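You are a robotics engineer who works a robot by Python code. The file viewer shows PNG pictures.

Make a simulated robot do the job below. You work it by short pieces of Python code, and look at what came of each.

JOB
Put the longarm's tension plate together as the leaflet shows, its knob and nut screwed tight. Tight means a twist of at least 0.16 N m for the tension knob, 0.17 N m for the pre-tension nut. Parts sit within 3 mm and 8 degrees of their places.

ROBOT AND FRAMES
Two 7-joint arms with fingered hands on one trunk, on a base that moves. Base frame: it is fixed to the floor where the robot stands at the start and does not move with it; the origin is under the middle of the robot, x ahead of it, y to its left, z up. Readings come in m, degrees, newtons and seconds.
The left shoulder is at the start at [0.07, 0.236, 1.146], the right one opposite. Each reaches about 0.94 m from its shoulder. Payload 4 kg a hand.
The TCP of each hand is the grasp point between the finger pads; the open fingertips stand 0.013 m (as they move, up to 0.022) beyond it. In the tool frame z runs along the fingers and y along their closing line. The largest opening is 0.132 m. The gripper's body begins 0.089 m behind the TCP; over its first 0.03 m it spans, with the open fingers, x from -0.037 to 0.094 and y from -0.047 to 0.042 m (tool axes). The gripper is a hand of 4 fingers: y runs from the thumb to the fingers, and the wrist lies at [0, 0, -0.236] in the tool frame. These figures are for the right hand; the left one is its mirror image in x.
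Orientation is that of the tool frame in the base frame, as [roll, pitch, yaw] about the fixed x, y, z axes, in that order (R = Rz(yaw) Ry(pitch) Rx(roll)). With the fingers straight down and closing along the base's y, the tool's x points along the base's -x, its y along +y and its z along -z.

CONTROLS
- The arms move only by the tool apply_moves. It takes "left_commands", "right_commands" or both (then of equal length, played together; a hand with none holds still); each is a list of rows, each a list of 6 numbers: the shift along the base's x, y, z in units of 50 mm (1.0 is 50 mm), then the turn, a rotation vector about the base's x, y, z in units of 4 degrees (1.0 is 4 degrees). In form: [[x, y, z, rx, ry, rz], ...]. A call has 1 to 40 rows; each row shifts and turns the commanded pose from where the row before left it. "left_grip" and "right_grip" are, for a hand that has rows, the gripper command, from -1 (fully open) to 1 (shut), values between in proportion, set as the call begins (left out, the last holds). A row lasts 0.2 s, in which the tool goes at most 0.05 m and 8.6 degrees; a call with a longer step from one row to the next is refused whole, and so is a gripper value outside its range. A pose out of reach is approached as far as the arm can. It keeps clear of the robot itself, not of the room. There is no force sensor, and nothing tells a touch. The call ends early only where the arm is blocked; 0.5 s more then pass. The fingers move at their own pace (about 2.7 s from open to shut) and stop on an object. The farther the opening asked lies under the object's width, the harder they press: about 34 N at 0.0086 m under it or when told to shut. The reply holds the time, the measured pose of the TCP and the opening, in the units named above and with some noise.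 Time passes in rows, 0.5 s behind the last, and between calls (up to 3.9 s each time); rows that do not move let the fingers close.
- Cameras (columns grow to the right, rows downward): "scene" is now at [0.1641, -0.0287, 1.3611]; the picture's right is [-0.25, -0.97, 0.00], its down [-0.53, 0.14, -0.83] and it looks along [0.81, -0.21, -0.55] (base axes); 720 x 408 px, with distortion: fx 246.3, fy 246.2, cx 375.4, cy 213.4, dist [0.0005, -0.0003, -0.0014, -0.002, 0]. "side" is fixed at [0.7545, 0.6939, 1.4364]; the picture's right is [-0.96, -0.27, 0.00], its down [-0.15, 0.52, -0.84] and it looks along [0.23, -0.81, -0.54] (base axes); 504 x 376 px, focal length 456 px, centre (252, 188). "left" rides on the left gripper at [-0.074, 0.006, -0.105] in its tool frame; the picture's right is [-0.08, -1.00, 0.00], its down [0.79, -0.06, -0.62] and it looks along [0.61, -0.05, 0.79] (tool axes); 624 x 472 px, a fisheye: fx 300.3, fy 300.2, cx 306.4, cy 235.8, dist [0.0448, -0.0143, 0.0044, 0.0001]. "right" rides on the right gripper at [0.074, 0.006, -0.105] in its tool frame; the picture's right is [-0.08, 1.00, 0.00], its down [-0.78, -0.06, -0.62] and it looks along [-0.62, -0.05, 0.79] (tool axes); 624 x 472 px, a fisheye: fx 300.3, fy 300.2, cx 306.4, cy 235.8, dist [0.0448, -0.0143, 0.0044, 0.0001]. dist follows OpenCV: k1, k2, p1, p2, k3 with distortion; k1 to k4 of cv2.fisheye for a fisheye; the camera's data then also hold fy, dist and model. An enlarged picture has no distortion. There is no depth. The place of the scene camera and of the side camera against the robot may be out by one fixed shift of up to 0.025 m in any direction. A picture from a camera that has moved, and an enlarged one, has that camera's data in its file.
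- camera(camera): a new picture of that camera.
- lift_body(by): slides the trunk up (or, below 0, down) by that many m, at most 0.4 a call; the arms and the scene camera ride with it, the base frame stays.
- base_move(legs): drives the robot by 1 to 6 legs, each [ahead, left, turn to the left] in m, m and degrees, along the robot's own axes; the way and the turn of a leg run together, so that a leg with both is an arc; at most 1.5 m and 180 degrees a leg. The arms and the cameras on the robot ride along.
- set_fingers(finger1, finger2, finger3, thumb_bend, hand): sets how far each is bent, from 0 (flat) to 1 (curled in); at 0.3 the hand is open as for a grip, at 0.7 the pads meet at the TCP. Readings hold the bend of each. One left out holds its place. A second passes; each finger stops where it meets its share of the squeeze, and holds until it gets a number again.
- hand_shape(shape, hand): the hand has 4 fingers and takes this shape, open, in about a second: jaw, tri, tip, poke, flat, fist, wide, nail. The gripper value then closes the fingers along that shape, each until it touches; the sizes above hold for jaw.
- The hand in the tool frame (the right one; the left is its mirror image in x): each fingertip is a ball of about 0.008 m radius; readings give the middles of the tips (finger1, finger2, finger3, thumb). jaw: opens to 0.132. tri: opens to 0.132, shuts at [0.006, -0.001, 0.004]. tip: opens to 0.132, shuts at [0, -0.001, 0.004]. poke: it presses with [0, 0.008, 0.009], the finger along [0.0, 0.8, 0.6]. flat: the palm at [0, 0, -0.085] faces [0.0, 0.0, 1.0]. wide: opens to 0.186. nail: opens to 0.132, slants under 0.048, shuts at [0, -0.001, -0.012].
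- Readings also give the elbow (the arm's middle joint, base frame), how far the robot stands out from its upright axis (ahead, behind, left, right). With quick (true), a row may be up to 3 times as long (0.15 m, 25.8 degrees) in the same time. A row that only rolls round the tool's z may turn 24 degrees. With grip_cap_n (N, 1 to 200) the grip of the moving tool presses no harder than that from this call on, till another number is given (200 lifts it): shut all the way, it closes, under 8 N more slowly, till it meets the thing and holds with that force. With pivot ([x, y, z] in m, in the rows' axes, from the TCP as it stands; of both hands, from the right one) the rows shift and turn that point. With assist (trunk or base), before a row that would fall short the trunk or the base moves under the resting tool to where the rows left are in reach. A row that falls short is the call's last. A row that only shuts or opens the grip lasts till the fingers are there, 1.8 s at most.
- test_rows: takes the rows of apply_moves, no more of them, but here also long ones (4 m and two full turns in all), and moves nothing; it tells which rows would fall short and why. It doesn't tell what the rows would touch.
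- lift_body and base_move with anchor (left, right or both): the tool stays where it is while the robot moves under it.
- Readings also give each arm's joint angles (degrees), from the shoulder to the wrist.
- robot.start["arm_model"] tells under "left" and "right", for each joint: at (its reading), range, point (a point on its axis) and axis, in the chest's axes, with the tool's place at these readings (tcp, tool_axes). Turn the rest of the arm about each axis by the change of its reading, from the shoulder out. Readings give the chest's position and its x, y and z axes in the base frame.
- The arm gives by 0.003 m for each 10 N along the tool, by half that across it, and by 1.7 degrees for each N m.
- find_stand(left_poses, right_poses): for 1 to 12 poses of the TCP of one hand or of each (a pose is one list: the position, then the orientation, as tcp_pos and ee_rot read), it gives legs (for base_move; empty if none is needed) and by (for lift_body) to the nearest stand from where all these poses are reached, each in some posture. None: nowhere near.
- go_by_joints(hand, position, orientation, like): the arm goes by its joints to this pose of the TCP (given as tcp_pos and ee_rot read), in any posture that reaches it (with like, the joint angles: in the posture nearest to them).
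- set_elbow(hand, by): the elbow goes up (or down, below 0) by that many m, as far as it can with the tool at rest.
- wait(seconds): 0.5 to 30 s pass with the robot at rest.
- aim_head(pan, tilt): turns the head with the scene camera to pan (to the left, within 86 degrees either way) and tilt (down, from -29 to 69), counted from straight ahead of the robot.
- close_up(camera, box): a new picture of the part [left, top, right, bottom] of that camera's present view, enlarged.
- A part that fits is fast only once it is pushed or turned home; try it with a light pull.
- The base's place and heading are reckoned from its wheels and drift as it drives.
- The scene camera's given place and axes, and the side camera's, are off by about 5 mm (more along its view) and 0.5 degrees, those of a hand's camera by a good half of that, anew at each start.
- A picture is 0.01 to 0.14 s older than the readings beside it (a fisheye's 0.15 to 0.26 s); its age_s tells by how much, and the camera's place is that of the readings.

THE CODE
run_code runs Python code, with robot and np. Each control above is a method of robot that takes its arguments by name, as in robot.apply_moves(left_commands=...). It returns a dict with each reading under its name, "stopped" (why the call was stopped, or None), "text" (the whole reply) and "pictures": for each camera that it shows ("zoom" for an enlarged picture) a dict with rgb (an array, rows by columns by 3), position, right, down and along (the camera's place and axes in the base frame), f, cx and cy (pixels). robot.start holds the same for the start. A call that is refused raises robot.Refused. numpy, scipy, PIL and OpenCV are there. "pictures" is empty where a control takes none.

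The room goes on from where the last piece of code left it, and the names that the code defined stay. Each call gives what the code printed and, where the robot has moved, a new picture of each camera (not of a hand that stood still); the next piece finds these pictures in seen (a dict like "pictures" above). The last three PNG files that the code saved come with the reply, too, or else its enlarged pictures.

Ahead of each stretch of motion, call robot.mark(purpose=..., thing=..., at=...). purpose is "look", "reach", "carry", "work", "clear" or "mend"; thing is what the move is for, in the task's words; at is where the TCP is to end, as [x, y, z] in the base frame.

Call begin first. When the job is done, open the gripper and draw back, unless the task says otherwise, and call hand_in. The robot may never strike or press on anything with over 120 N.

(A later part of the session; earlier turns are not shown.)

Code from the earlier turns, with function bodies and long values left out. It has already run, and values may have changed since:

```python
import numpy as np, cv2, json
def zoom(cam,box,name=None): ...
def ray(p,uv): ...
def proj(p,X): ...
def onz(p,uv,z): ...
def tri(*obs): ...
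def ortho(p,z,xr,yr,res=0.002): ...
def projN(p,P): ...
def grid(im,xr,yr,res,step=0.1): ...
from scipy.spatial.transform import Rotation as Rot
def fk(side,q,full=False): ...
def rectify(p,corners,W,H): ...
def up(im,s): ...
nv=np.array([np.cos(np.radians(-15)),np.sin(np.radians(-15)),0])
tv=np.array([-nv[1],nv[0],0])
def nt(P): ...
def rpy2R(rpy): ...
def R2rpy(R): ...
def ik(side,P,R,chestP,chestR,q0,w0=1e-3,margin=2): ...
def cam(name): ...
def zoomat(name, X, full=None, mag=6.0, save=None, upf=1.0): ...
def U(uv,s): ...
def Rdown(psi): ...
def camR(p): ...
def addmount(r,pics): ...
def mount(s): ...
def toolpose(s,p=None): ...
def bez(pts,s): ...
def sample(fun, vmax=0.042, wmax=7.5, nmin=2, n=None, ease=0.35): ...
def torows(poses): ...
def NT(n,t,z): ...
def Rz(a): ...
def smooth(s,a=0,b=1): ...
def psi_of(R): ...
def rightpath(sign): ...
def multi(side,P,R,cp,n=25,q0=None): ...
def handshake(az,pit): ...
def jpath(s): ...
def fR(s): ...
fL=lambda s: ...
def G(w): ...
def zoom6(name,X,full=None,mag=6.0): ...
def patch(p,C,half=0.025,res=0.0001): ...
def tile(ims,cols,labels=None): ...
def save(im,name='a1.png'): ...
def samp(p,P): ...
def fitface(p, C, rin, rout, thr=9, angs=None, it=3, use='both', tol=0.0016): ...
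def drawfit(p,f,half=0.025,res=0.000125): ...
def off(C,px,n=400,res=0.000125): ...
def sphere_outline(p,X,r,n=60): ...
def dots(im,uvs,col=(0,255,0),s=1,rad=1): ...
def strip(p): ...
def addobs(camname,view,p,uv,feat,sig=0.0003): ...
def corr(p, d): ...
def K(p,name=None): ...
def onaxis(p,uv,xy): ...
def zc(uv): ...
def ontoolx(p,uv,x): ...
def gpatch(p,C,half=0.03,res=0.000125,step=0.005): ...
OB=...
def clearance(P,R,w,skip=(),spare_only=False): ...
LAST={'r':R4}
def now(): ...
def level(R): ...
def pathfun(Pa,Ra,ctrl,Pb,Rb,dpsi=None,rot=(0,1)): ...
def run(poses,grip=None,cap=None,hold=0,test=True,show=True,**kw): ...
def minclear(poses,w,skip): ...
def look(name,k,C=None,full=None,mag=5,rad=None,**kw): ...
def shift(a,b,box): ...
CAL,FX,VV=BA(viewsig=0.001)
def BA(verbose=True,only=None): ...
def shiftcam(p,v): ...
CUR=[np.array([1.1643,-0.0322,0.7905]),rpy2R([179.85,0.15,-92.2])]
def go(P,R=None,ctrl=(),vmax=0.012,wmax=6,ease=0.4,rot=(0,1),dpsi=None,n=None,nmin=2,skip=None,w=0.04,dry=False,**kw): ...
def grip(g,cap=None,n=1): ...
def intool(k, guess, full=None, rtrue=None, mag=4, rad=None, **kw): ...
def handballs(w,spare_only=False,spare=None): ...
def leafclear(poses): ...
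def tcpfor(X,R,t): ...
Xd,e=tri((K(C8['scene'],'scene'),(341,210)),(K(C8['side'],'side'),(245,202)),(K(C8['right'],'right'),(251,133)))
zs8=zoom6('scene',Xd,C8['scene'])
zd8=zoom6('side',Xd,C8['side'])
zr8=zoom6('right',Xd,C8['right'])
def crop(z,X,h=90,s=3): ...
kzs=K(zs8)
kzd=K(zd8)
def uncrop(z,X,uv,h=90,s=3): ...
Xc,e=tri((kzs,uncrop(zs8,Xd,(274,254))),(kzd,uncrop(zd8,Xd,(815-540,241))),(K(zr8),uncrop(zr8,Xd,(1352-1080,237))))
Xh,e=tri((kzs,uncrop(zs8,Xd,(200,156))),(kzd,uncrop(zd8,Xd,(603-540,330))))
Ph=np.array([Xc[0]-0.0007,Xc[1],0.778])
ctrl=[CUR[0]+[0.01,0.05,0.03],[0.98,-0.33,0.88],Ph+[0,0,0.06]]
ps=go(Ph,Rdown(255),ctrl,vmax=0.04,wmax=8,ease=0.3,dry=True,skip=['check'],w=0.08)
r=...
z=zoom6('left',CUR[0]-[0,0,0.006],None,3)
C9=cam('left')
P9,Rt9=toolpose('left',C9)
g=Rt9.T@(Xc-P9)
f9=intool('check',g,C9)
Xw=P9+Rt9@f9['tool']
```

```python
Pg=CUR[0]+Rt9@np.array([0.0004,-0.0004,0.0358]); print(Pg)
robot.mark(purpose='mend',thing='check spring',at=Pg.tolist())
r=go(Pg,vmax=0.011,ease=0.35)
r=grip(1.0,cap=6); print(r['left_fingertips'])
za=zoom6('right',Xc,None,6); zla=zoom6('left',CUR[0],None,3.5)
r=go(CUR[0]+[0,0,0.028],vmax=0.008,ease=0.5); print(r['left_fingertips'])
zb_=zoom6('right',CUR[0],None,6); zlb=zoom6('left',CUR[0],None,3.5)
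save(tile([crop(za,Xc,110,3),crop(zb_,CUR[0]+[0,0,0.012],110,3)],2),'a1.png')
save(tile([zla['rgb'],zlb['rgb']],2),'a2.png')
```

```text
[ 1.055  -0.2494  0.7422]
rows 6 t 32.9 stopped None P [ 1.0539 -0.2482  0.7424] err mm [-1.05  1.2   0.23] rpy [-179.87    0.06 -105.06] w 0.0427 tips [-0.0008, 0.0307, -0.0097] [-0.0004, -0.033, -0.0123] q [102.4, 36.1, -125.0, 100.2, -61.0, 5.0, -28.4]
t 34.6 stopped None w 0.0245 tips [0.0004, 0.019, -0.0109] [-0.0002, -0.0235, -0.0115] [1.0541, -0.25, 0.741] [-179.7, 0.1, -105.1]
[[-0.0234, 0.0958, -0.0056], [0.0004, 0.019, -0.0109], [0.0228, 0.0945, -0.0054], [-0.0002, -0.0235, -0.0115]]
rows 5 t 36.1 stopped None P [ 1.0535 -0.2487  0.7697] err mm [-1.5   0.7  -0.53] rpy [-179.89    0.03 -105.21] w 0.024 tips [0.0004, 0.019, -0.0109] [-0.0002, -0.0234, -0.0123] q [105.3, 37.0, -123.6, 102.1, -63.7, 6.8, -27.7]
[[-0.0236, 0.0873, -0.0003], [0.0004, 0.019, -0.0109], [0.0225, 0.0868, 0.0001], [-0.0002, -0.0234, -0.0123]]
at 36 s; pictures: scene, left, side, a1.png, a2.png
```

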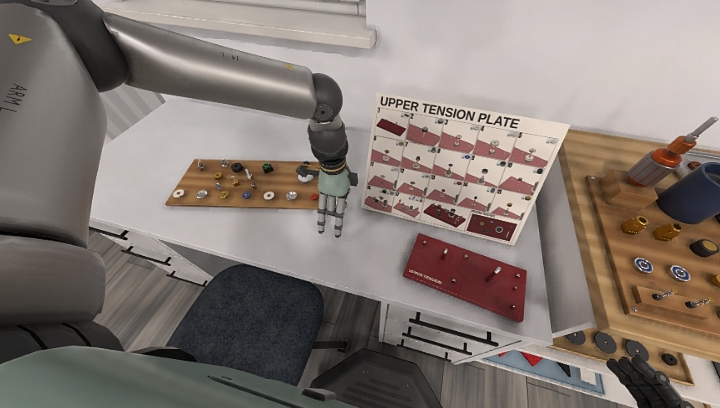

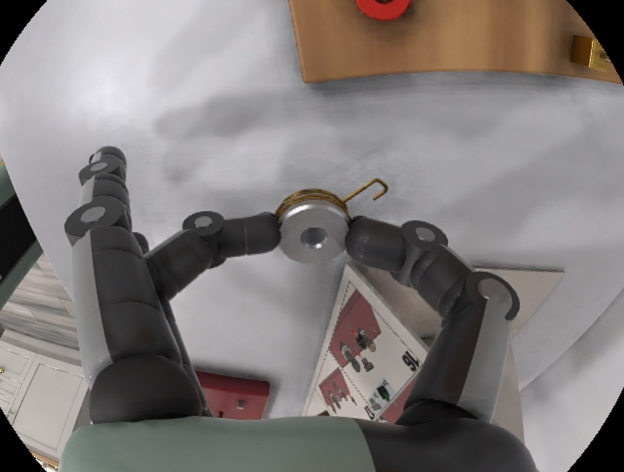

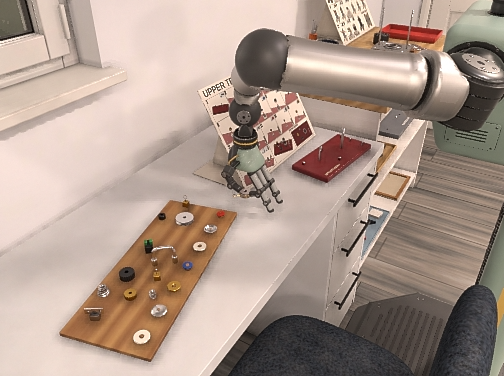

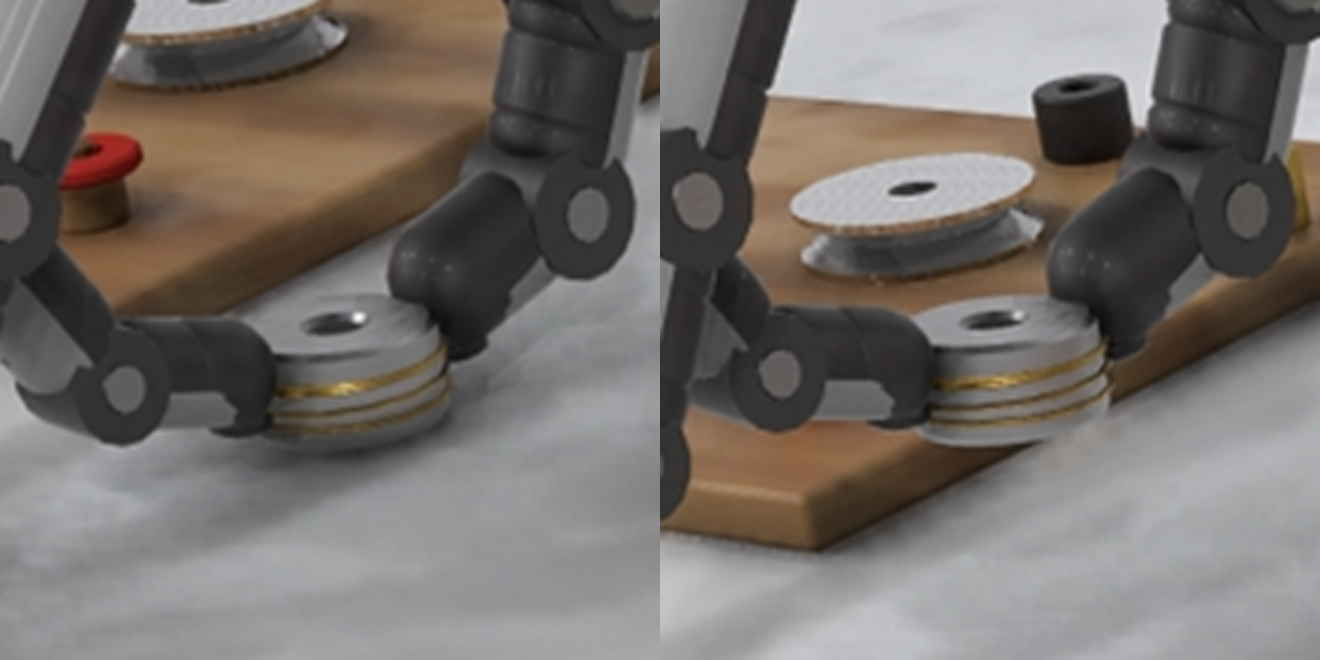

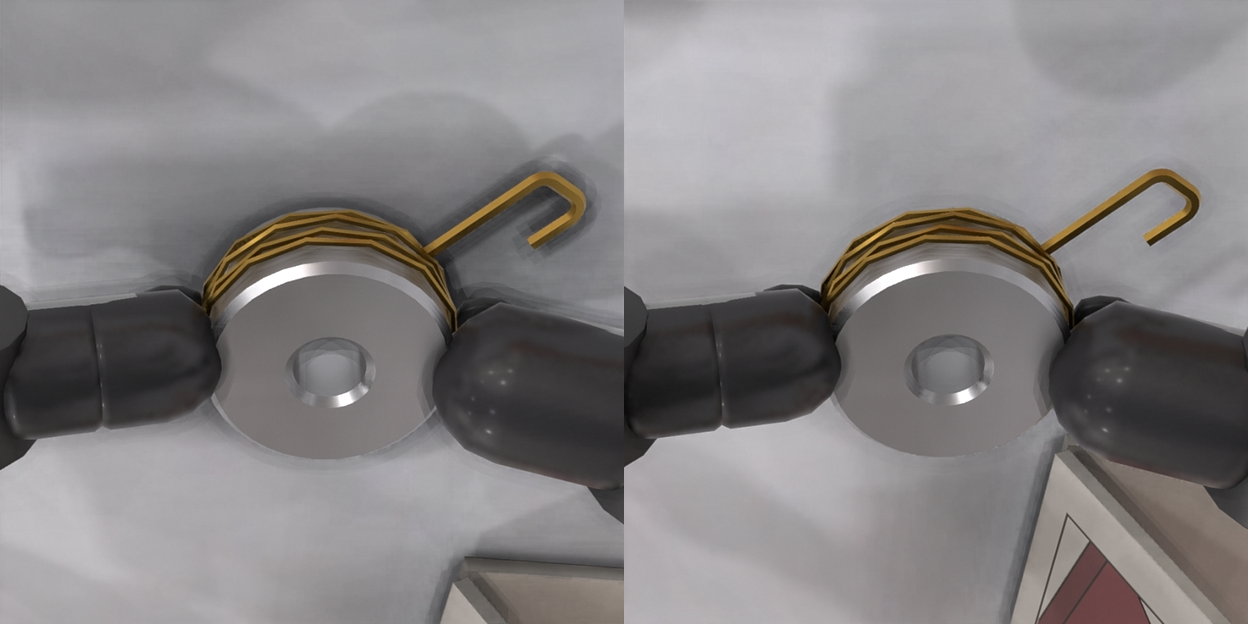

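```python
fA=intool('check',[0,-0.002,-0.012]); print('in hand',fA['tool'],fA['rin'],fA['rout'],fA['inl'])
CL=CUR
PRn,RRn=toolpose('right'); CR=[0.5*(PRn+np.array(r['right_tcp_pos'])),RRn]; print(CR[0],R2rpy(RRn))
def Rx(a): return Rot.from_euler('x',a,degrees=True).as_matrix()
def Ry(a): return Rot.from_euler('y',a,degrees=True).as_matrix()
def runR(poses,grip=None,cap=None,hold=0,dry=False):
    rows=torows(poses)+[[0.]*6]*hold
    t=robot.test_rows(right_commands=rows)['text']
    if 'short' in t or dry: print(len(rows),t.split('\n')[0]); return None
    a=dict(right_commands=rows)
    if grip is not None: a['right_grip']=grip
    if cap is not None: a['grip_cap_n']=cap
    r=robot.apply_moves(**a); LAST['r']=r; CR[0],CR[1]=poses[-1]
    P,R=toolpose('right')
    print('rows',len(rows),'t',r['time'],'stopped',r['stopped'],'P',P,r['right_tcp_pos'],'err mm',((P-poses[-1][0])*1e3).round(2),'rot err',np.degrees(Rot.from_matrix(R@CR[1].T).as_rotvec()).round(2),'w',r['right_width'],'tips',r['right_fingertips'],'q',r['right_joint angles'])
    return r
def rightballs(w):
    B=handballs(w); B=np.vstack([B,[[-0.08,0.005,-0.11,0.022],[-0.055,0.005,-0.125,0.02],[0,0,-0.125,0.048],[0,0,-0.16,0.042],[0,0,-0.2,0.042],[0,0,-0.25,0.06]]]); B[:,0]*=-1; return B
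PLC=np.array([0.8645,-0.5590]); PLa=np.radians(-22.4); PLu=np.array([np.cos(PLa),np.sin(PLa)]); PLv=np.array([-PLu[1],PLu[0]])
def envclear(X,rad,skip=()):
    best=(1,None)
    for k,cs in OB.items():
        if k in skip: continue
        for x,y,r_,zt in cs:
            d=(np.hypot(np.maximum(np.hypot(X[:,0]-x,X[:,1]-y)-r_,0),np.maximum(X[:,2]-zt,0))-rad).min()
            if d<best[0]: best=(round(float(d),4),k)
    u=(X[:,:2]-PLC)@PLu; v=(X[:,:2]-PLC)@PLv
    d=(np.sqrt(np.maximum(abs(u)-0.068,0)**2+np.maximum(abs(v)-0.137,0)**2+np.maximum(X[:,2]-0.762,0)**2)-rad).min()
    if d<best[0] and 'plate' not in skip: best=(round(float(d),4),'plate')
    d=(np.hypot(np.maximum(0.868-X@nv,0),np.maximum(X[:,2]-0.743,0))-rad).min()
    if d<best[0] and 'desk' not in skip: best=(round(float(d),4),'desk')
    d=(np.sqrt(np.maximum(0.875-X@nv,0)**2+np.maximum(X@tv+0.505,0)**2+np.maximum(X[:,2]-0.88,0)**2)-rad).min()
    if d<best[0]: best=(round(float(d),4),'bench')
    return best
def rclear(poses,w,skip=()):
    B=rightballs(w); return min((envclear(P+B[:,:3]@R.T,B[:,3],skip) for P,R in poses),key=lambda c:c[0])
for k in ['main','pre','pegL','pegR','h2']: print(k,(FX[k][:2]-PLC)@PLu,(FX[k][:2]-PLC)@PLv)
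H=np.array([0.985,-0.285,0.875]); dR=45
RH=handshake(dR,0)@Rz(-180); Pw=H-0.115*RH[:,2]
R0_=CR[1]; rv=Rot.from_matrix(handshake(dR,0)@R0_.T).as_rotvec()
fW=lambda s:(bez([CR[0],[0.70,-0.56,0.93],[0.83,-0.44,0.92],Pw],s),Rot.from_rotvec(rv*s).as_matrix()@R0_@Rz(-180*s))
ps=sample(fW,vmax=0.04,wmax=8.3,ease=0.4); print(rclear(ps,0.1,['check'])); runR(ps,dry=True)
```

```text
in hand [-0.0001 -0.0022 -0.0142] 0.005494431234033469 0.014342227613478063 0.7371794871794872
[ 0.6347 -0.6571  0.8946] [-154.3228  -89.6342    4.5546]
main 0.0013835955498618618 -0.048197369969576465
pre 0.014089004028994023 0.061711625525129106
pegL 0.03762994666187497 0.11393235978886561
pegR 0.03729675329041746 -0.1101639311013185
h2 -0.04072650322645384 -0.1059083360691434
(0.0146, 'bench')
24 right hand would fall short: row 6, 7, 8, 9, 10, 11, 12, 13, 14, 15, 16, 17, 18, 19, 20, 21, 22, 23, 24 (row 6: joint 2, 3, 4 at its end (1 is at the shoulder); short by 0.02 m and 8.0 degrees; another posture of the arm reaches the last pose; with assist the robot looks for a place from which the rows are in reach)
at 36 s; pictures: scene, side, 193_zoom.png
```

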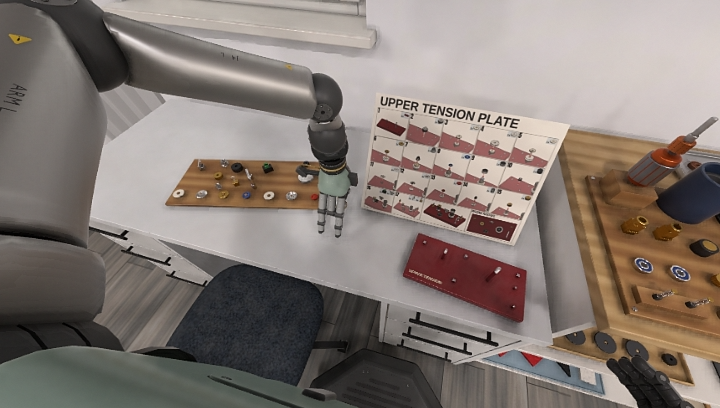

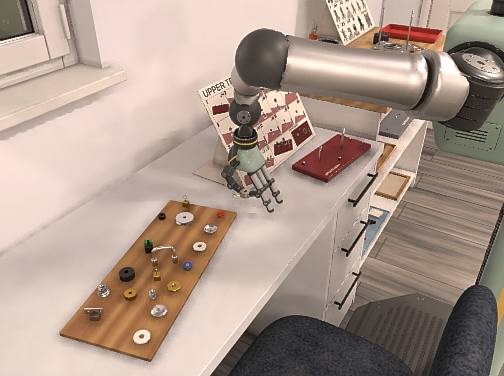

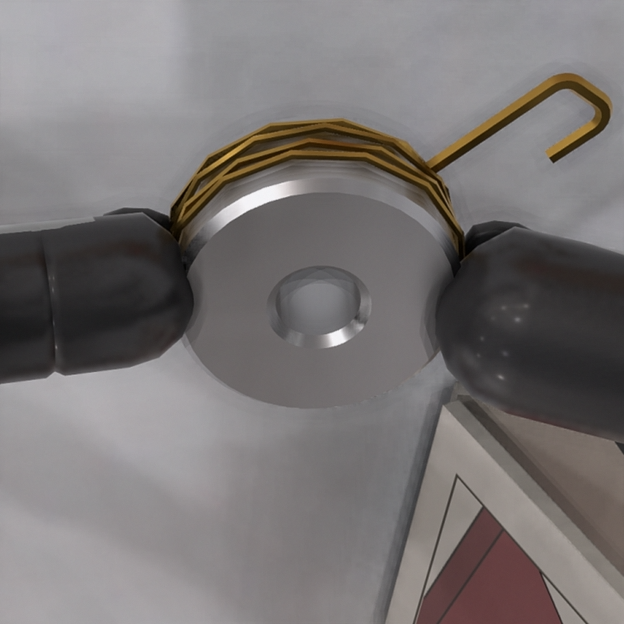

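```python
chP=np.array(r['chest position']); chR=np.array(r['chest axes']).T
qRc=np.array(r['right_joint angles']); print(qRc)
def show(sol):
    sol=sorted(sol,key=lambda q:(q[1]>90,q[0]))
    for q in sol:
        _,_,pts=fk('right',q,True); print('  ',q.round(0),(chP+chR@pts[3]).round(2))
Pst=np.array([*FX['main'][:2],0.80])
for nm,P,R in [('now',CR[0],CR[1]),('wait',Pw,RH),('H',H,RH),('stud',Pst,handshake(10.5,-15))]:
    print(nm); show(multi('right',P,R,chP,16,qRc))
```

```text
[  76.1  137.3 -145.4  136.3    5.2   52.9  118.9]
now
   [-62.   6.  57. 134. -70.  48. 107.] [ 0.2  -0.57  0.97]
   [137.  79. 108. 134.  80.  46. 131.] [ 0.44 -0.92  1.16]
   [137.  79. 108. 134.  80.  46. 131.] [ 0.44 -0.92  1.16]
   [-38. 100. -76. 134.  79.  46. 131.] [ 0.44 -0.92  1.16]
   [  15.  103. -121.  135.   65.   48.  129.] [ 0.39 -0.91  1.19]
   [  28.  105. -131.  135.   60.   49.  129.] [ 0.37 -0.9   1.19]
   [  35.  107. -136.  135.   57.   49.  128.] [ 0.35 -0.89  1.2 ]
   [  82.  143. -143.  136.   -6.   53.  118.] [ 0.19 -0.73  1.16]
   [  82.  143. -143.  136.   -6.   53.  118.] [ 0.19 -0.73  1.16]
wait
   [-22. -11.   0. 126. -67. -15. -81.] [ 0.42 -0.49  0.82]
   [  2.  40. -51. 129.  -2.  -7. -64.] [ 0.48 -0.79  0.86]
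   [ 39.  48. -97. 128.  30.  -8. -55.] [ 0.59 -0.85  0.94]
   [ 41.  47. -99. 128.  31.  -9. -55.] [ 0.6  -0.85  0.95]
   [  43.   47. -101.  128.   33.   -9.  -54.] [ 0.61 -0.85  0.95]
   [  57.   43. -120.  128.   45.  -11.  -51.] [ 0.66 -0.85  0.98]
   [  58.   43. -120.  128.   45.  -11.  -51.] [ 0.66 -0.85  0.99]
   [  67.   38. -132.  127.   55.  -13.  -48.] [ 0.7  -0.84  1.01]
   [  74.   32. -143.  127.   65.  -15.  -46.] [ 0.74 -0.81  1.04]
   [  74.   32. -143.  127.   65.  -15.  -46.] [ 0.74 -0.81  1.04]
H
   [ -5.   1. -28. 113. -32. -16. -81.] [ 0.5  -0.57  0.8 ]
   [  2.  11. -39. 114. -20. -14. -75.] [ 0.52 -0.63  0.8 ]
   [  8.  17. -48. 114. -11. -13. -70.] [ 0.54 -0.68  0.81]
   [ 13.  21. -55. 114.  -4. -12. -66.] [ 0.57 -0.7   0.82]
   [ 25.  27. -71. 114.   9. -13. -59.] [ 0.61 -0.75  0.86]
   [ 32.  29. -79. 114.  15. -13. -55.] [ 0.63 -0.76  0.88]
   [ 34.  29. -81. 114.  17. -13. -54.] [ 0.64 -0.76  0.88]
   [  50.   29. -101.  113.   31.  -16.  -46.] [ 0.7  -0.78  0.93]
   [  65.   24. -120.  112.   46.  -20.  -38.] [ 0.75 -0.77  0.99]
stud
   [-45.  32.  -4. 137.  -3. -11. 109.] [ 0.27 -0.71  0.91]
   [-34. -19.  31. 136. -63. -16.  99.] [ 0.37 -0.45  0.85]
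   [-31.  60. -36. 137.  31. -13. 115.] [ 0.36 -0.85  0.97]
   [ -3.  69. -70. 137.  48. -14. 117.] [ 0.42 -0.89  0.99]
   [  42.   67. -124.  136.   67.  -17.  120.] [ 0.51 -0.91  1.02]
   [150. 119. 143. 137.  32. -13. 115.] [ 0.36 -0.85  0.97]
at 36 s; pictures: none, as the robot has not moved
```

```python
def jointpath(side,qa,qb,Pa_,Ra_,Pb_,Rb_,bulge=np.zeros(3),qm=None):
    def jp(s):
        q=qa+(qb-qa)*s if qm is None else bez([qa,qm,qb],s)
        P,R=fk(side,q); return chP+chR@P,chR@R
    P0_,R0__=jp(0); P1_,R1__=jp(1)
    def f(s):
        P,R=jp(s)
        P=P+(1-s)*(Pa_-P0_)+s*(Pb_-P1_)+np.sin(np.pi*s)*bulge
        R=Rot.from_rotvec((1-s)*Rot.from_matrix(Ra_@R0__.T).as_rotvec()+s*Rot.from_matrix(Rb_@R1__.T).as_rotvec()).as_matrix()@R
        return P,R
    return f
for qg in ([41,47,-99,128,31,-9,-55],[57,43,-120,128,45,-11,-51],[2,40,-51,129,-2,-7,-64]):
    qw=ik('right',Pw,RH,chP,chR,qg,w0=0.003,margin=4)[0]
    f=jointpath('right',qRc,qw,CR[0],CR[1],Pw,RH); ps=sample(f,vmax=0.04,wmax=8.3,ease=0.4)
    print(qw.round(0),rclear(ps,0.1,['check']),[f(s)[0].round(2).tolist() for s in np.linspace(0,1,7)]); runR(ps,dry=True)
```

```text
[ 41.  47. -99. 128.  31.  -9. -55.] (-0.0115, 'plate') [[0.63, -0.66, 0.89], [0.67, -0.66, 0.86], [0.72, -0.64, 0.83], [0.77, -0.59, 0.82], [0.82, -0.52, 0.82], [0.87, -0.44, 0.84], [0.9, -0.37, 0.88]]
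25 every row is in reach
[  57.   43. -120.  128.   45.  -11.  -51.] (-0.0138, 'bench') [[0.63, -0.66, 0.89], [0.68, -0.66, 0.86], [0.73, -0.64, 0.84], [0.79, -0.59, 0.83], [0.84, -0.53, 0.83], [0.88, -0.45, 0.84], [0.9, -0.37, 0.88]]
24 every row is in reach
[  2.  40. -51. 129.  -2.  -7. -64.] (-0.0115, 'desk') [[0.63, -0.66, 0.89], [0.66, -0.65, 0.85], [0.69, -0.61, 0.82], [0.74, -0.54, 0.8], [0.79, -0.45, 0.8], [0.84, -0.38, 0.84], [0.9, -0.37, 0.88]]
26 every row is in reach
at 36 s; pictures: scene, side
```

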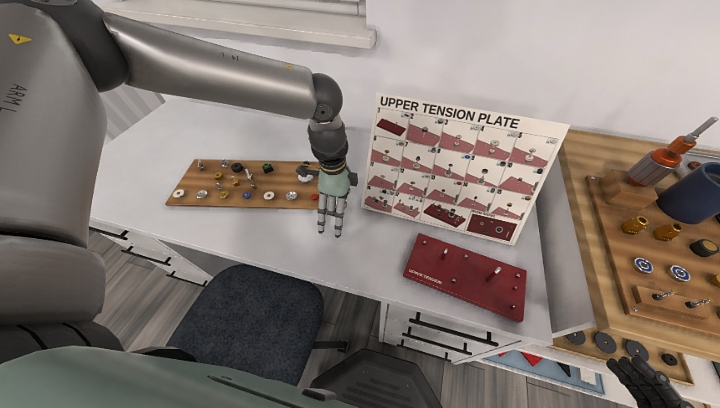

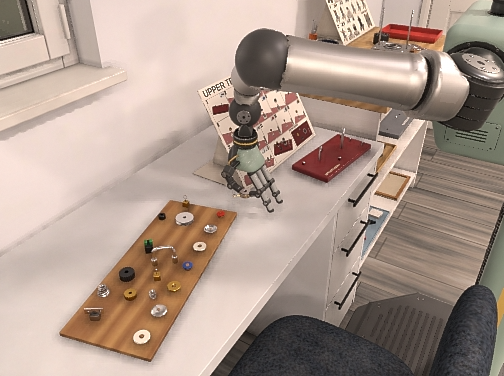

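```python
def armballs(side,q):
    P,R,pts=fk(side,q,True); pts=[chP+chR@p for p in pts]; out=[]
    for a,b,r_ in [(pts[1],pts[3],0.065),(pts[3],pts[4],0.055),(pts[4],pts[5],0.05)]:
        for s in np.linspace(0,1,8): out.append([*(a+(b-a)*s),r_])
    return np.array(out)
def armtrack(side,poses,q0):
    q=np.array(q0,float); out=[]
    for P,R in poses:
        q,e,a=ik(side,P,R,chP,chR,q,w0=0.05,margin=1); B=armballs(side,q); out.append((envclear(B[:,:3],B[:,3],['check']),q.copy(),e))
    return out
H=np.array([0.925,-0.385,0.905]); dR=35
RH=handshake(dR,0)@Rz(-180); Pw=H-0.115*RH[:,2]
for nm,P in (('wait',Pw),('H',H)):
    print(nm)
    for q in sorted(multi('right',P,RH,chP,14,qRc),key=lambda q:q[0]):
        B=armballs('right',q); print('  ',q.round(0),B[7,:3].round(2),envclear(B[:,:3],B[:,3],['check']))
qw=ik('right',Pw,RH,chP,chR,[20,60,-85,135,30,-5,-60],w0=0.003,margin=4)[0]; print(qw)
for bz in (0.05,0.08):
    f=jointpath('right',qRc,qw,CR[0],CR[1],Pw,RH,bulge=np.array([-0.01,0.01,bz])); ps=sample(f,vmax=0.04,wmax=8.3,ease=0.4)
    print(rclear(ps,0.1,['check']),min(o[0] for o in armtrack('right',ps,qRc)),[f(s)[0].round(2).tolist() for s in np.linspace(0,1,7)]); runR(ps,dry=True)
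```

```text
wait
H
   [-24.  -7.  -8. 132. -47. -20. -82.] [ 0.4  -0.51  0.82] (0.098, 'desk')
   [-21.   4. -16. 133. -35. -18. -80.] [ 0.4  -0.57  0.81] (0.098, 'bench')
   [  7.  40. -59. 133.  14. -17. -67.] [ 0.5  -0.79  0.87] (0.0656, 'bench')
   [ 12.  42. -65. 133.  18. -17. -66.] [ 0.52 -0.8   0.88] (0.0588, 'bench')
   [ 22.  45. -76. 133.  26. -18. -64.] [ 0.55 -0.82  0.9 ] (0.0454, 'bench')
   [  55.   42. -116.  132.   53.  -21.  -58.] [ 0.66 -0.84  0.97] (0.01, 'bench')
[  61.5657   51.772  -143.      140.       67.95     -1.8615  -64.4568]
(0.0116, 'bench') (0.0583, 'bench') [[0.63, -0.66, 0.89], [0.67, -0.64, 0.91], [0.71, -0.62, 0.92], [0.75, -0.58, 0.93], [0.78, -0.54, 0.93], [0.81, -0.5, 0.92], [0.83, -0.45, 0.9]]
24 right hand would fall short: row 9, 10, 12, 13, 14, 15, 16, 17, 18, 21 (row 9: joint 2, 4 at its end (1 is at the shoulder); short by 0.01 m and 5.0 degrees; another posture of the arm reaches the last pose; with assist the robot looks for a place from which the rows are in reach)
(0.0141, 'bench') (0.0357, 'bench') [[0.63, -0.66, 0.89], [0.67, -0.64, 0.92], [0.71, -0.62, 0.95], [0.75, -0.58, 0.96], [0.78, -0.54, 0.95], [0.81, -0.5, 0.93], [0.83, -0.45, 0.9]]
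24 right hand would fall short: row 7, 8, 9, 10, 11, 12, 13, 14, 15, 16, 18 (row 7: joint 4, 5 at its end (1 is at the shoulder); short by 0.005 m and 2.0 degrees; another posture of the arm reaches the last pose; with assist the robot looks for a place from which the rows are in reach)
at 36 s; pictures: scene, side
```

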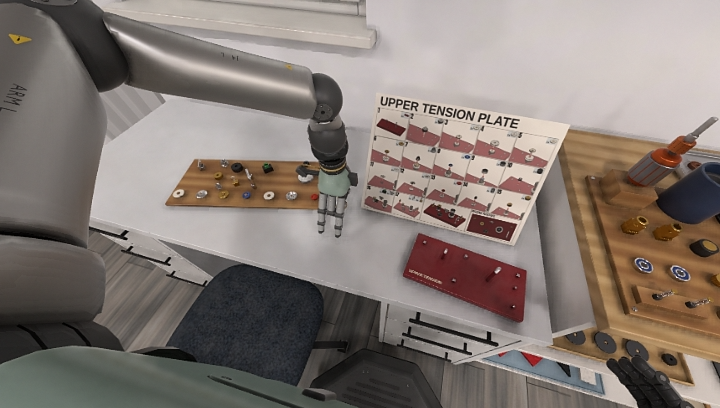

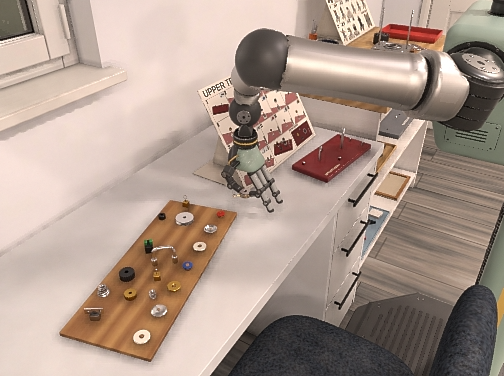

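```python
for H,dR,pit in [([0.935,-0.37,0.905],38,15),([0.945,-0.35,0.90],40,15)]:
    H=np.array(H); RH=handshake(dR,pit)@Rz(-180); Pw=H-0.115*handshake(dR,0)[:,2]
    print(H,rclear([(H,RH),(Pw,RH)],0.06,['check']))
    for q in sorted(multi('right',H,RH,chP,8,qRc),key=lambda q:q[0]):
        B=armballs('right',q); print('  ',q.round(0),B[7,:3].round(2),envclear(B[:,:3],B[:,3],['check']))
    qw,e,a=ik('right',Pw,RH,chP,chR,[20,55,-80,130,25,5,-60],w0=0.003,margin=4); print(qw,e)
    for bz in (0.03,0.05,0.07):
        f=jointpath('right',qRc,qw,CR[0],CR[1],Pw,RH,bulge=np.array([-0.0,0.01,bz])); ps=sample(f,vmax=0.04,wmax=8.3,ease=0.4)
        print(bz,rclear(ps[6:],0.1,['check']),min(o[0] for o in armtrack('right',ps,qRc)),[f(s)[0].round(2).tolist() for s in np.linspace(0,1,7)]); runR(ps,dry=True)
```

```text
[ 0.935 -0.37   0.905] (0.0153, 'plate')
   [  3.  33. -56. 121.  12.   7. -70.] [ 0.49 -0.75  0.84] (0.0468, 'plate')
   [ 36.  39. -98. 120.  46.   2. -59.] [ 0.61 -0.81  0.91] (0.0138, 'bench')
   [  49.   36. -115.  119.   59.   -1.  -55.] [ 0.66 -0.81  0.94] (-0.0154, 'bench')
[ 11.9092  57.3381 -81.0751 131.8144  36.7033  15.5139 -65.2231] 1.0263141112165373e-09
0.03 (0.0301, 'bench') (0.0396, 'bench') [[0.63, -0.66, 0.89], [0.66, -0.65, 0.89], [0.69, -0.62, 0.88], [0.73, -0.58, 0.88], [0.77, -0.52, 0.88], [0.8, -0.47, 0.89], [0.84, -0.44, 0.9]]
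25 every row is in reach
0.05 (0.0339, 'bench') (0.0399, 'bench') [[0.63, -0.66, 0.89], [0.66, -0.65, 0.9], [0.69, -0.62, 0.9], [0.73, -0.58, 0.9], [0.77, -0.52, 0.9], [0.8, -0.47, 0.9], [0.84, -0.44, 0.9]]
25 every row is in reach
0.07 (0.0343, 'desk') (0.0591, 'bench') [[0.63, -0.66, 0.89], [0.66, -0.65, 0.91], [0.69, -0.62, 0.92], [0.73, -0.58, 0.92], [0.77, -0.52, 0.91], [0.8, -0.47, 0.91], [0.84, -0.44, 0.9]]
25 right hand would fall short: row 16, 17, 18, 19, 20, 21, 22, 23, 24, 25 (row 16: joint 2, 3, 4 at its end (1 is at the shoulder); short by 0.016 m and 7.0 degrees; another posture of the arm reaches the last pose; with assist the robot looks for a place from which the rows are in reach)
[ 0.945 -0.35   0.9  ] (0.0129, 'plate')
   [  9.  32. -62. 118.  15.   7. -68.] [ 0.52 -0.75  0.84] (0.0381, 'plate')
   [ 14.  34. -68. 118.  20.   6. -66.] [ 0.54 -0.77  0.85] (0.0381, 'plate')
   [  51.   33. -115.  115.   58.   -2.  -52.] [ 0.68 -0.8   0.94] (-0.023, 'bench')
   [  56.   30. -123.  115.   64.   -4.  -50.] [ 0.7  -0.79  0.96] (-0.0233, 'bench')
   [  56.   30. -123.  115.   64.   -4.  -50.] [ 0.7  -0.79  0.96] (-0.0232, 'bench')
[ 13.9611  54.2387 -80.636  129.3669  33.983   14.604  -64.0631] 7.690399335382367e-10
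0.03 (0.0222, 'bench') (0.0299, 'bench') [[0.63, -0.66, 0.89], [0.66, -0.65, 0.89], [0.69, -0.62, 0.88], [0.73, -0.57, 0.87], [0.77, -0.51, 0.87], [0.81, -0.46, 0.88], [0.86, -0.42, 0.9]]
25 every row is in reach
0.05 (0.0222, 'bench') (0.0299, 'bench') [[0.63, -0.66, 0.89], [0.66, -0.65, 0.9], [0.69, -0.62, 0.89], [0.73, -0.57, 0.89], [0.77, -0.51, 0.89], [0.81, -0.46, 0.89], [0.86, -0.42, 0.9]]
25 every row is in reach
0.07 (0.0234, 'bench') (0.0588, 'bench') [[0.63, -0.66, 0.89], [0.66, -0.65, 0.91], [0.69, -0.62, 0.91], [0.73, -0.57, 0.91], [0.77, -0.51, 0.91], [0.81, -0.46, 0.9], [0.86, -0.42, 0.9]]
25 every row is in reach
at 36 s; pictures: scene, side
```

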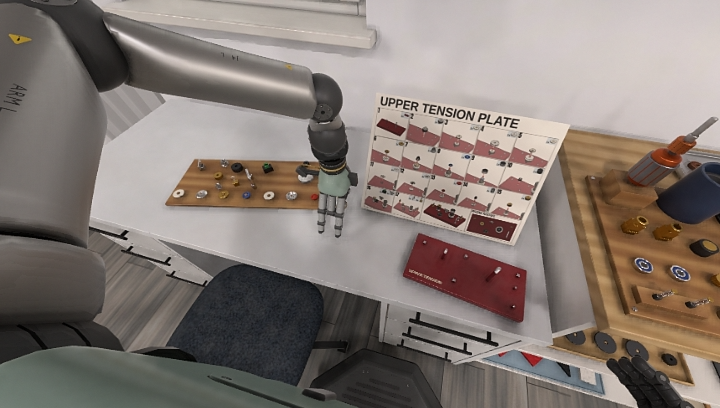

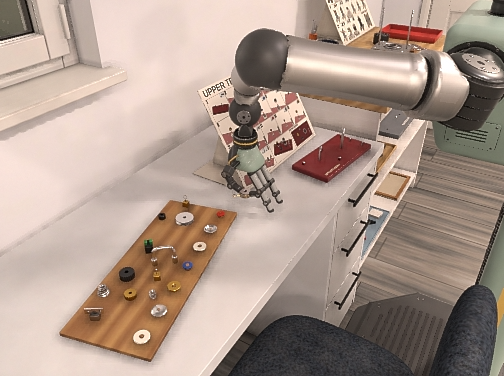

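```python
H=np.array([0.935,-0.37,0.905]); dR=38; pit=15; RH=handshake(dR,pit)@Rz(-180); Pw=H-0.115*handshake(dR,0)[:,2]
qw,e,a=ik('right',Pw,RH,chP,chR,[20,55,-80,130,25,5,-60],w0=0.003,margin=4)
f=jointpath('right',qRc,qw,CR[0],CR[1],Pw,RH,bulge=np.array([-0.0,0.01,0.042])); ps=sample(f,vmax=0.04,wmax=8.3,ease=0.4)
robot.mark(purpose='mend',thing='check spring (turn it upright)',at=Pw.tolist())
r=runR(ps,grip=G(0.09))
if r:
    print(r['right_elbow'],r['left_width'],r['left_fingertips'])
    fB=intool('check',[0,-0.002,-0.0142]); print('in hand',fB['tool'],fB['rin'],fB['rout'],fB['inl'],fA['tool'])
    save(tile([fA['z']['rgb'],fB['z']['rgb']],2),'a1.png')
```

```text
rows 25 t 41.5 stopped None P [ 0.846  -0.4409  0.9062] [0.8463, -0.4397, 0.9053] err mm [ 1.59 -0.11  1.2 ] rot err [-0.21 -0.01  0.17] w 0.0893 tips [[0.0235, 0.053, 0.0065], [-0.0003, 0.0527, 0.0059], [-0.0229, 0.0527, 0.0058], [-0.0002, -0.0541, 0.0036]] q [40.8, 54.6, -117.0, 131.5, 56.8, 12.7, -62.4]
[0.5663, -0.8737, 0.9664] 0.0225 [[-0.0236, 0.0873, -0.0003], [0.0001, 0.0192, -0.0104], [0.0225, 0.0868, 0.0001], [0.0, -0.0228, -0.014]]
in hand [-0.0001 -0.0019 -0.0137] 0.005374920893954162 0.013928942840461197 0.9150326797385621 [-0.0001 -0.0022 -0.0142]
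at 41 s; pictures: scene, right, side, a1.png
```

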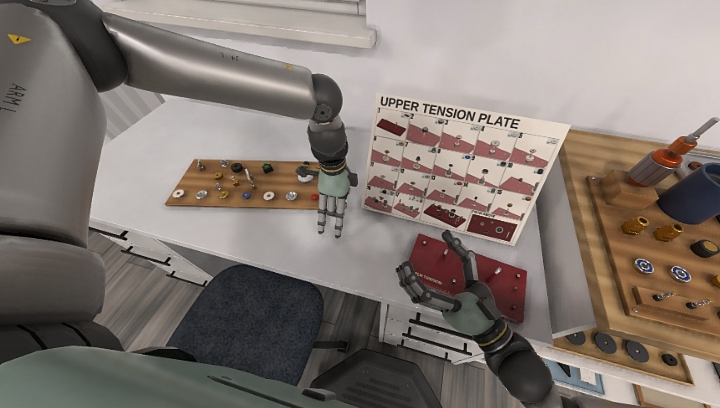

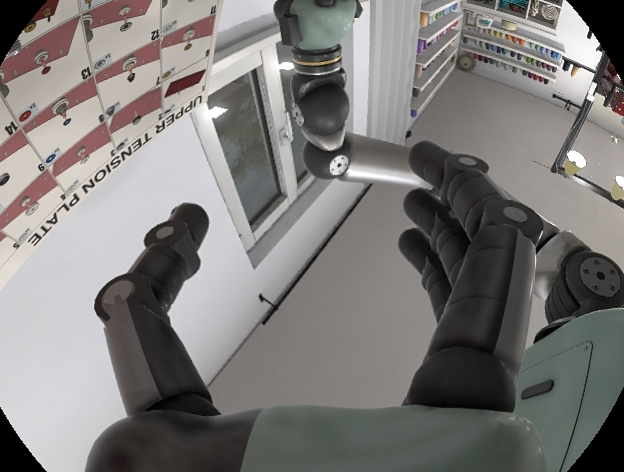

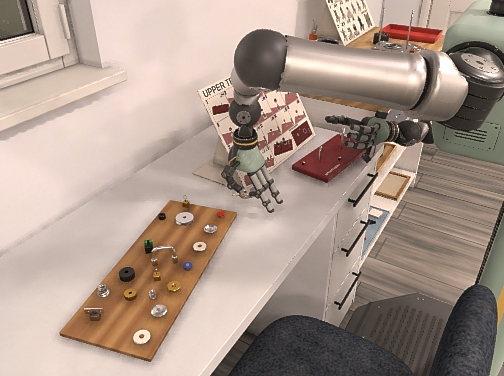

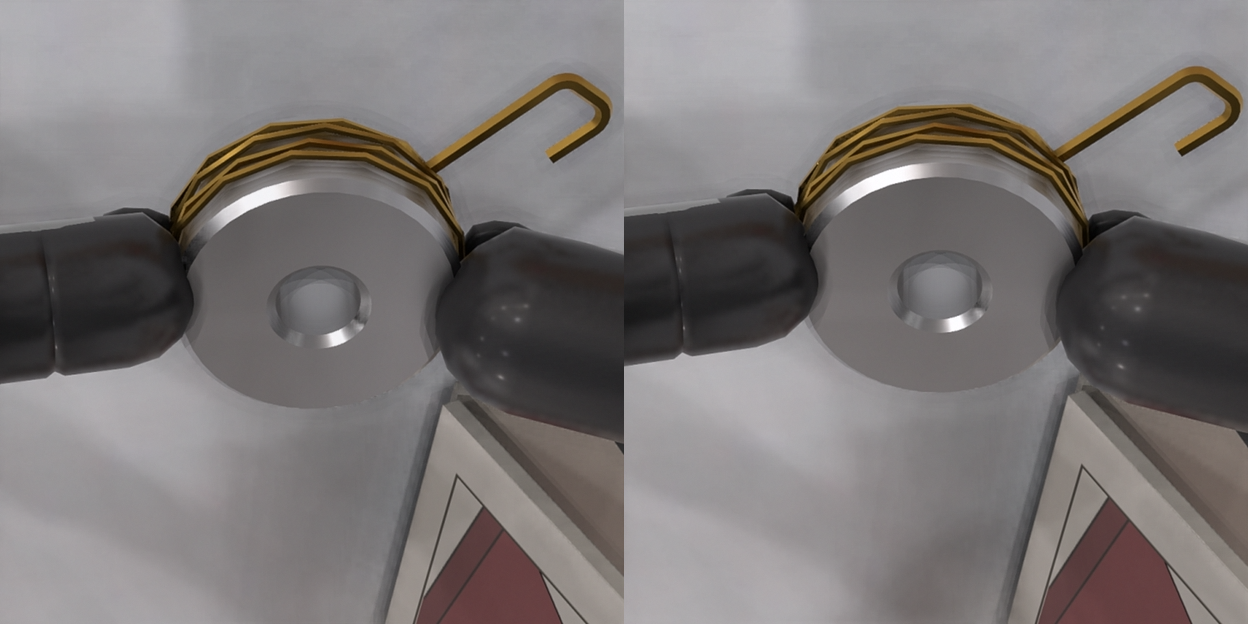

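```python
r=robot.hand_shape(shape='tip',hand='right')
r=robot.apply_moves(right_commands=[[0.]*6],right_grip=G(0.056)); LAST['r']=r
print(r['time'],r['right_width'],r['right_fingertips'],r['right_elbow']); print(r['left_width'],r['left_fingertips'],r['left_bend'])
fC=intool('check',[0,-0.002,-0.0142]); print('in hand',fC['tool'],fC['rin'],fC['rout'],fC['inl'],fB['tool'])
def tzoom(X,mag=4):
    full=cam('left'); Pt,Rt=toolpose('left',full); p=dict(full); u,v=proj(full,Pt+Rt@np.array(X)); return robot.close_up(camera='left',box=[234,150,394,310])['pictures']['zoom']
zs_=zoom6('side',CUR[0]+[0,0,0.01],None,6); zsc=zoom6('scene',CUR[0]+[0,0,0.01],None,6)
save(tile([fB['z']['rgb'],fC['z']['rgb']],2),'a1.png'); save(tile([crop(zs_,CUR[0]+[0,0,0.01],110,3),crop(zsc,CUR[0]+[0,0,0.01],110,3)],2),'a2.png')
```

```text
44.7 0.0545 [[0.023, 0.1011, -0.0125], [-0.0001, 0.0351, 0.0039], [-0.0227, 0.1023, -0.0121], [-0.0002, -0.0369, 0.004]] [0.5663, -0.8737, 0.9664]
0.0226 [[-0.0236, 0.0873, -0.0003], [0.0001, 0.0186, -0.0105], [0.0225, 0.0868, 0.0001], [0.0004, -0.0245, -0.0114]] [0.16, 0.7, 0.16, 0.5]
in hand [-0.0001 -0.0025 -0.0136] 0.005337033889325984 0.013906232137018994 0.7450980392156863 [-0.0001 -0.0019 -0.0137]
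at 45 s; pictures: scene, right, side, a1.png, a2.png
```

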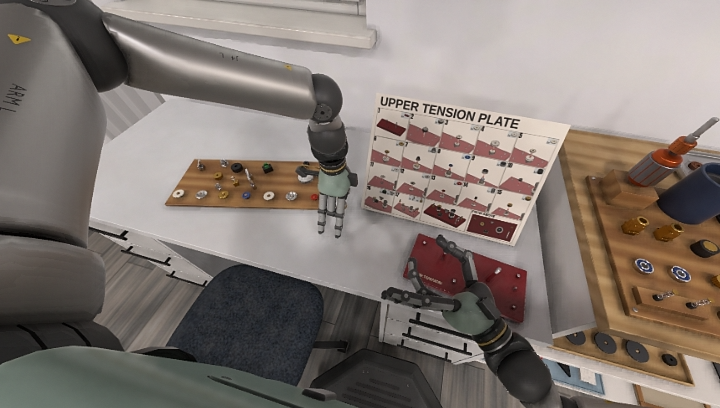

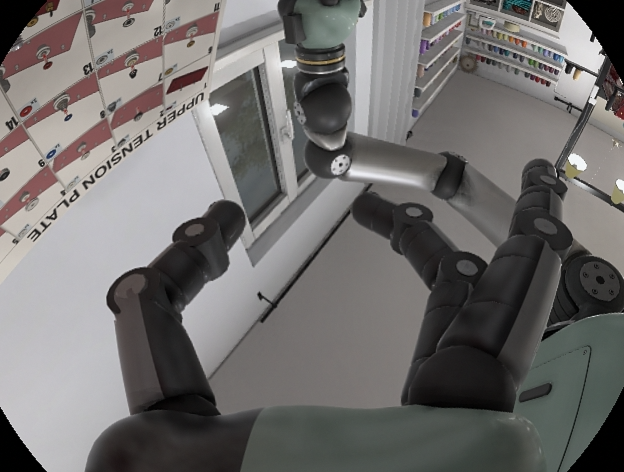

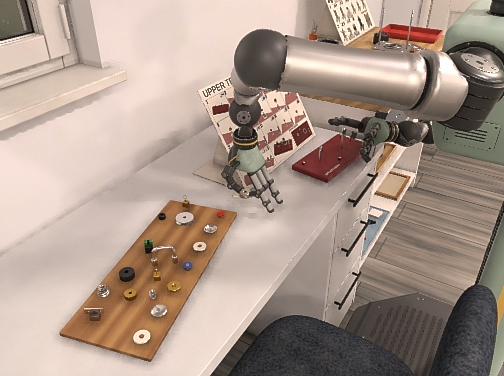

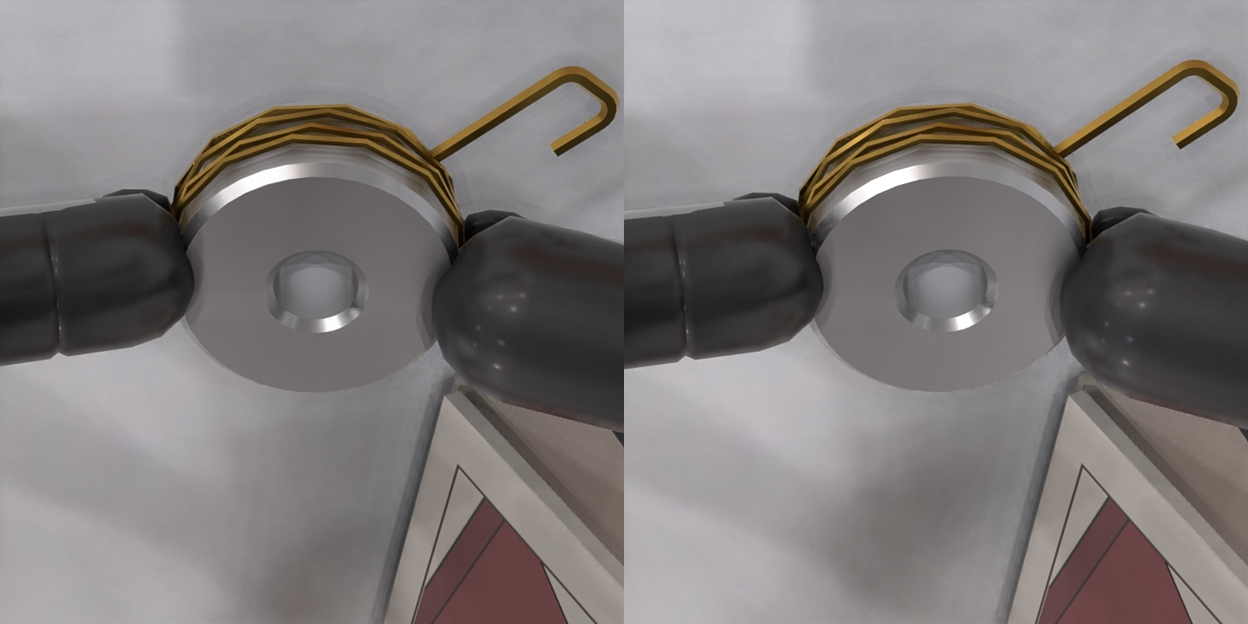

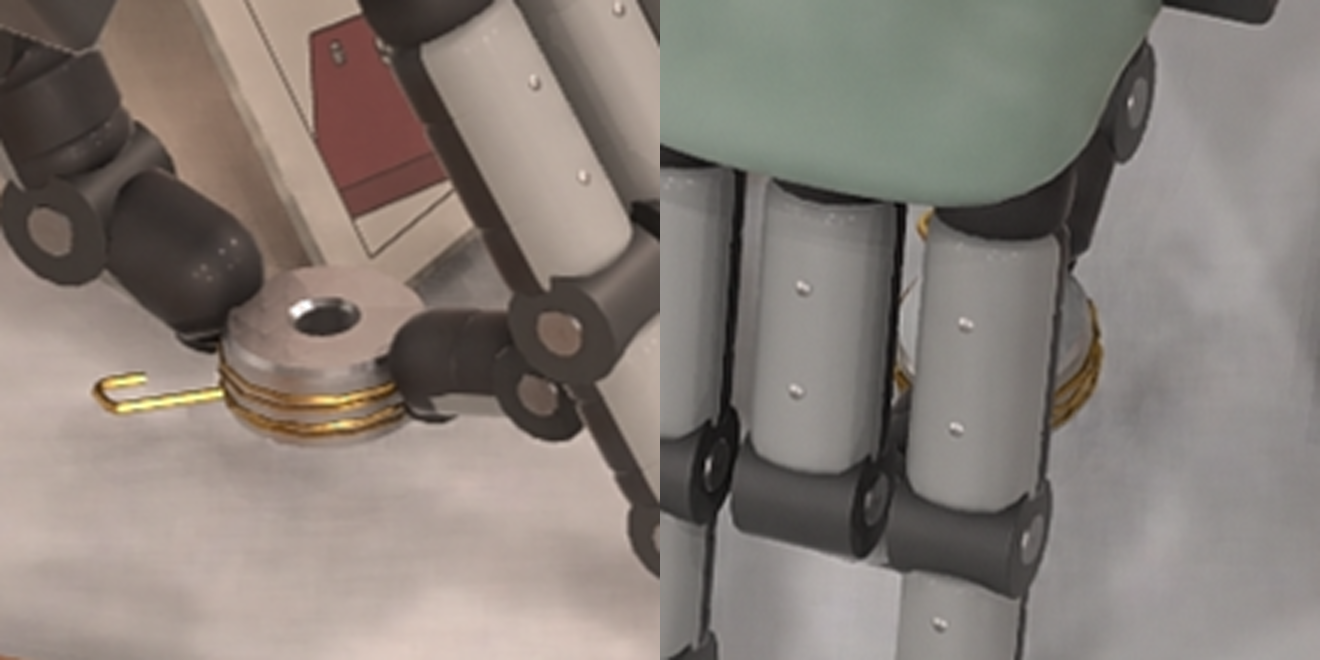

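```python
RLh=Rdown(116); PLh=tcpfor(H,RLh,[0,-0.002,-0.0077])
ctrl=[CUR[0]+[-0.01,0,0.07],[1.0,-0.28,0.89]]
kw=dict(vmax=0.03,wmax=8.3,ease=0.3,rot=(0.1,1.0))
ps=go(PLh,RLh,ctrl,dry=True,skip=['check'],**kw); print(leafclear(ps))
def handgap(PL_,RL_,PR_,RR_,wl=0.03,wr=0.056):
    A=np.vstack([handballs(wl),[[-0.08,0.005,-0.11,0.022],[0,0,-0.125,0.048]]]); B=rightballs(wr)
    XA=PL_+A[:,:3]@RL_.T; XB=PR_+B[:,:3]@RR_.T
    return round(float((np.linalg.norm(XA[:,None]-XB[None],axis=2)-A[:,3][:,None]-B[:,3][None]).min()),4)
print(min(handgap(P,R,CR[0],CR[1]) for P,R in ps))
robot.mark(purpose='mend',thing='check spring (hand it over)',at=PLh.tolist())
if leafclear(ps)>0.015:
    r=go(PLh,RLh,ctrl,**kw)
    fD=intool('check',[0,-0.002,-0.0137]); print('in hand',fD['tool'],fD['inl'])
    z=zoom6('right',H,None,4); save(up(z['rgb'],1.5),'a1.png')
```

```text
clear (0.0528, 'board')
21 every row is in reach
0.032
0.0575
rows 21 t 49.3 stopped None P [ 0.9362 -0.3709  0.8981] err mm [-0.59 -1.8   0.84] rpy [-179.91    0.21  115.98] w 0.0202 tips [-0.0001, 0.0171, -0.0111] [0.0004, -0.0235, -0.0122] q [124.3, 21.0, -118.8, 119.0, -61.0, 20.4, -134.3]
in hand [ 0.0093 -0.0031 -0.0005] 0.4
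at 49 s; pictures: scene, left, side, a1.png
```

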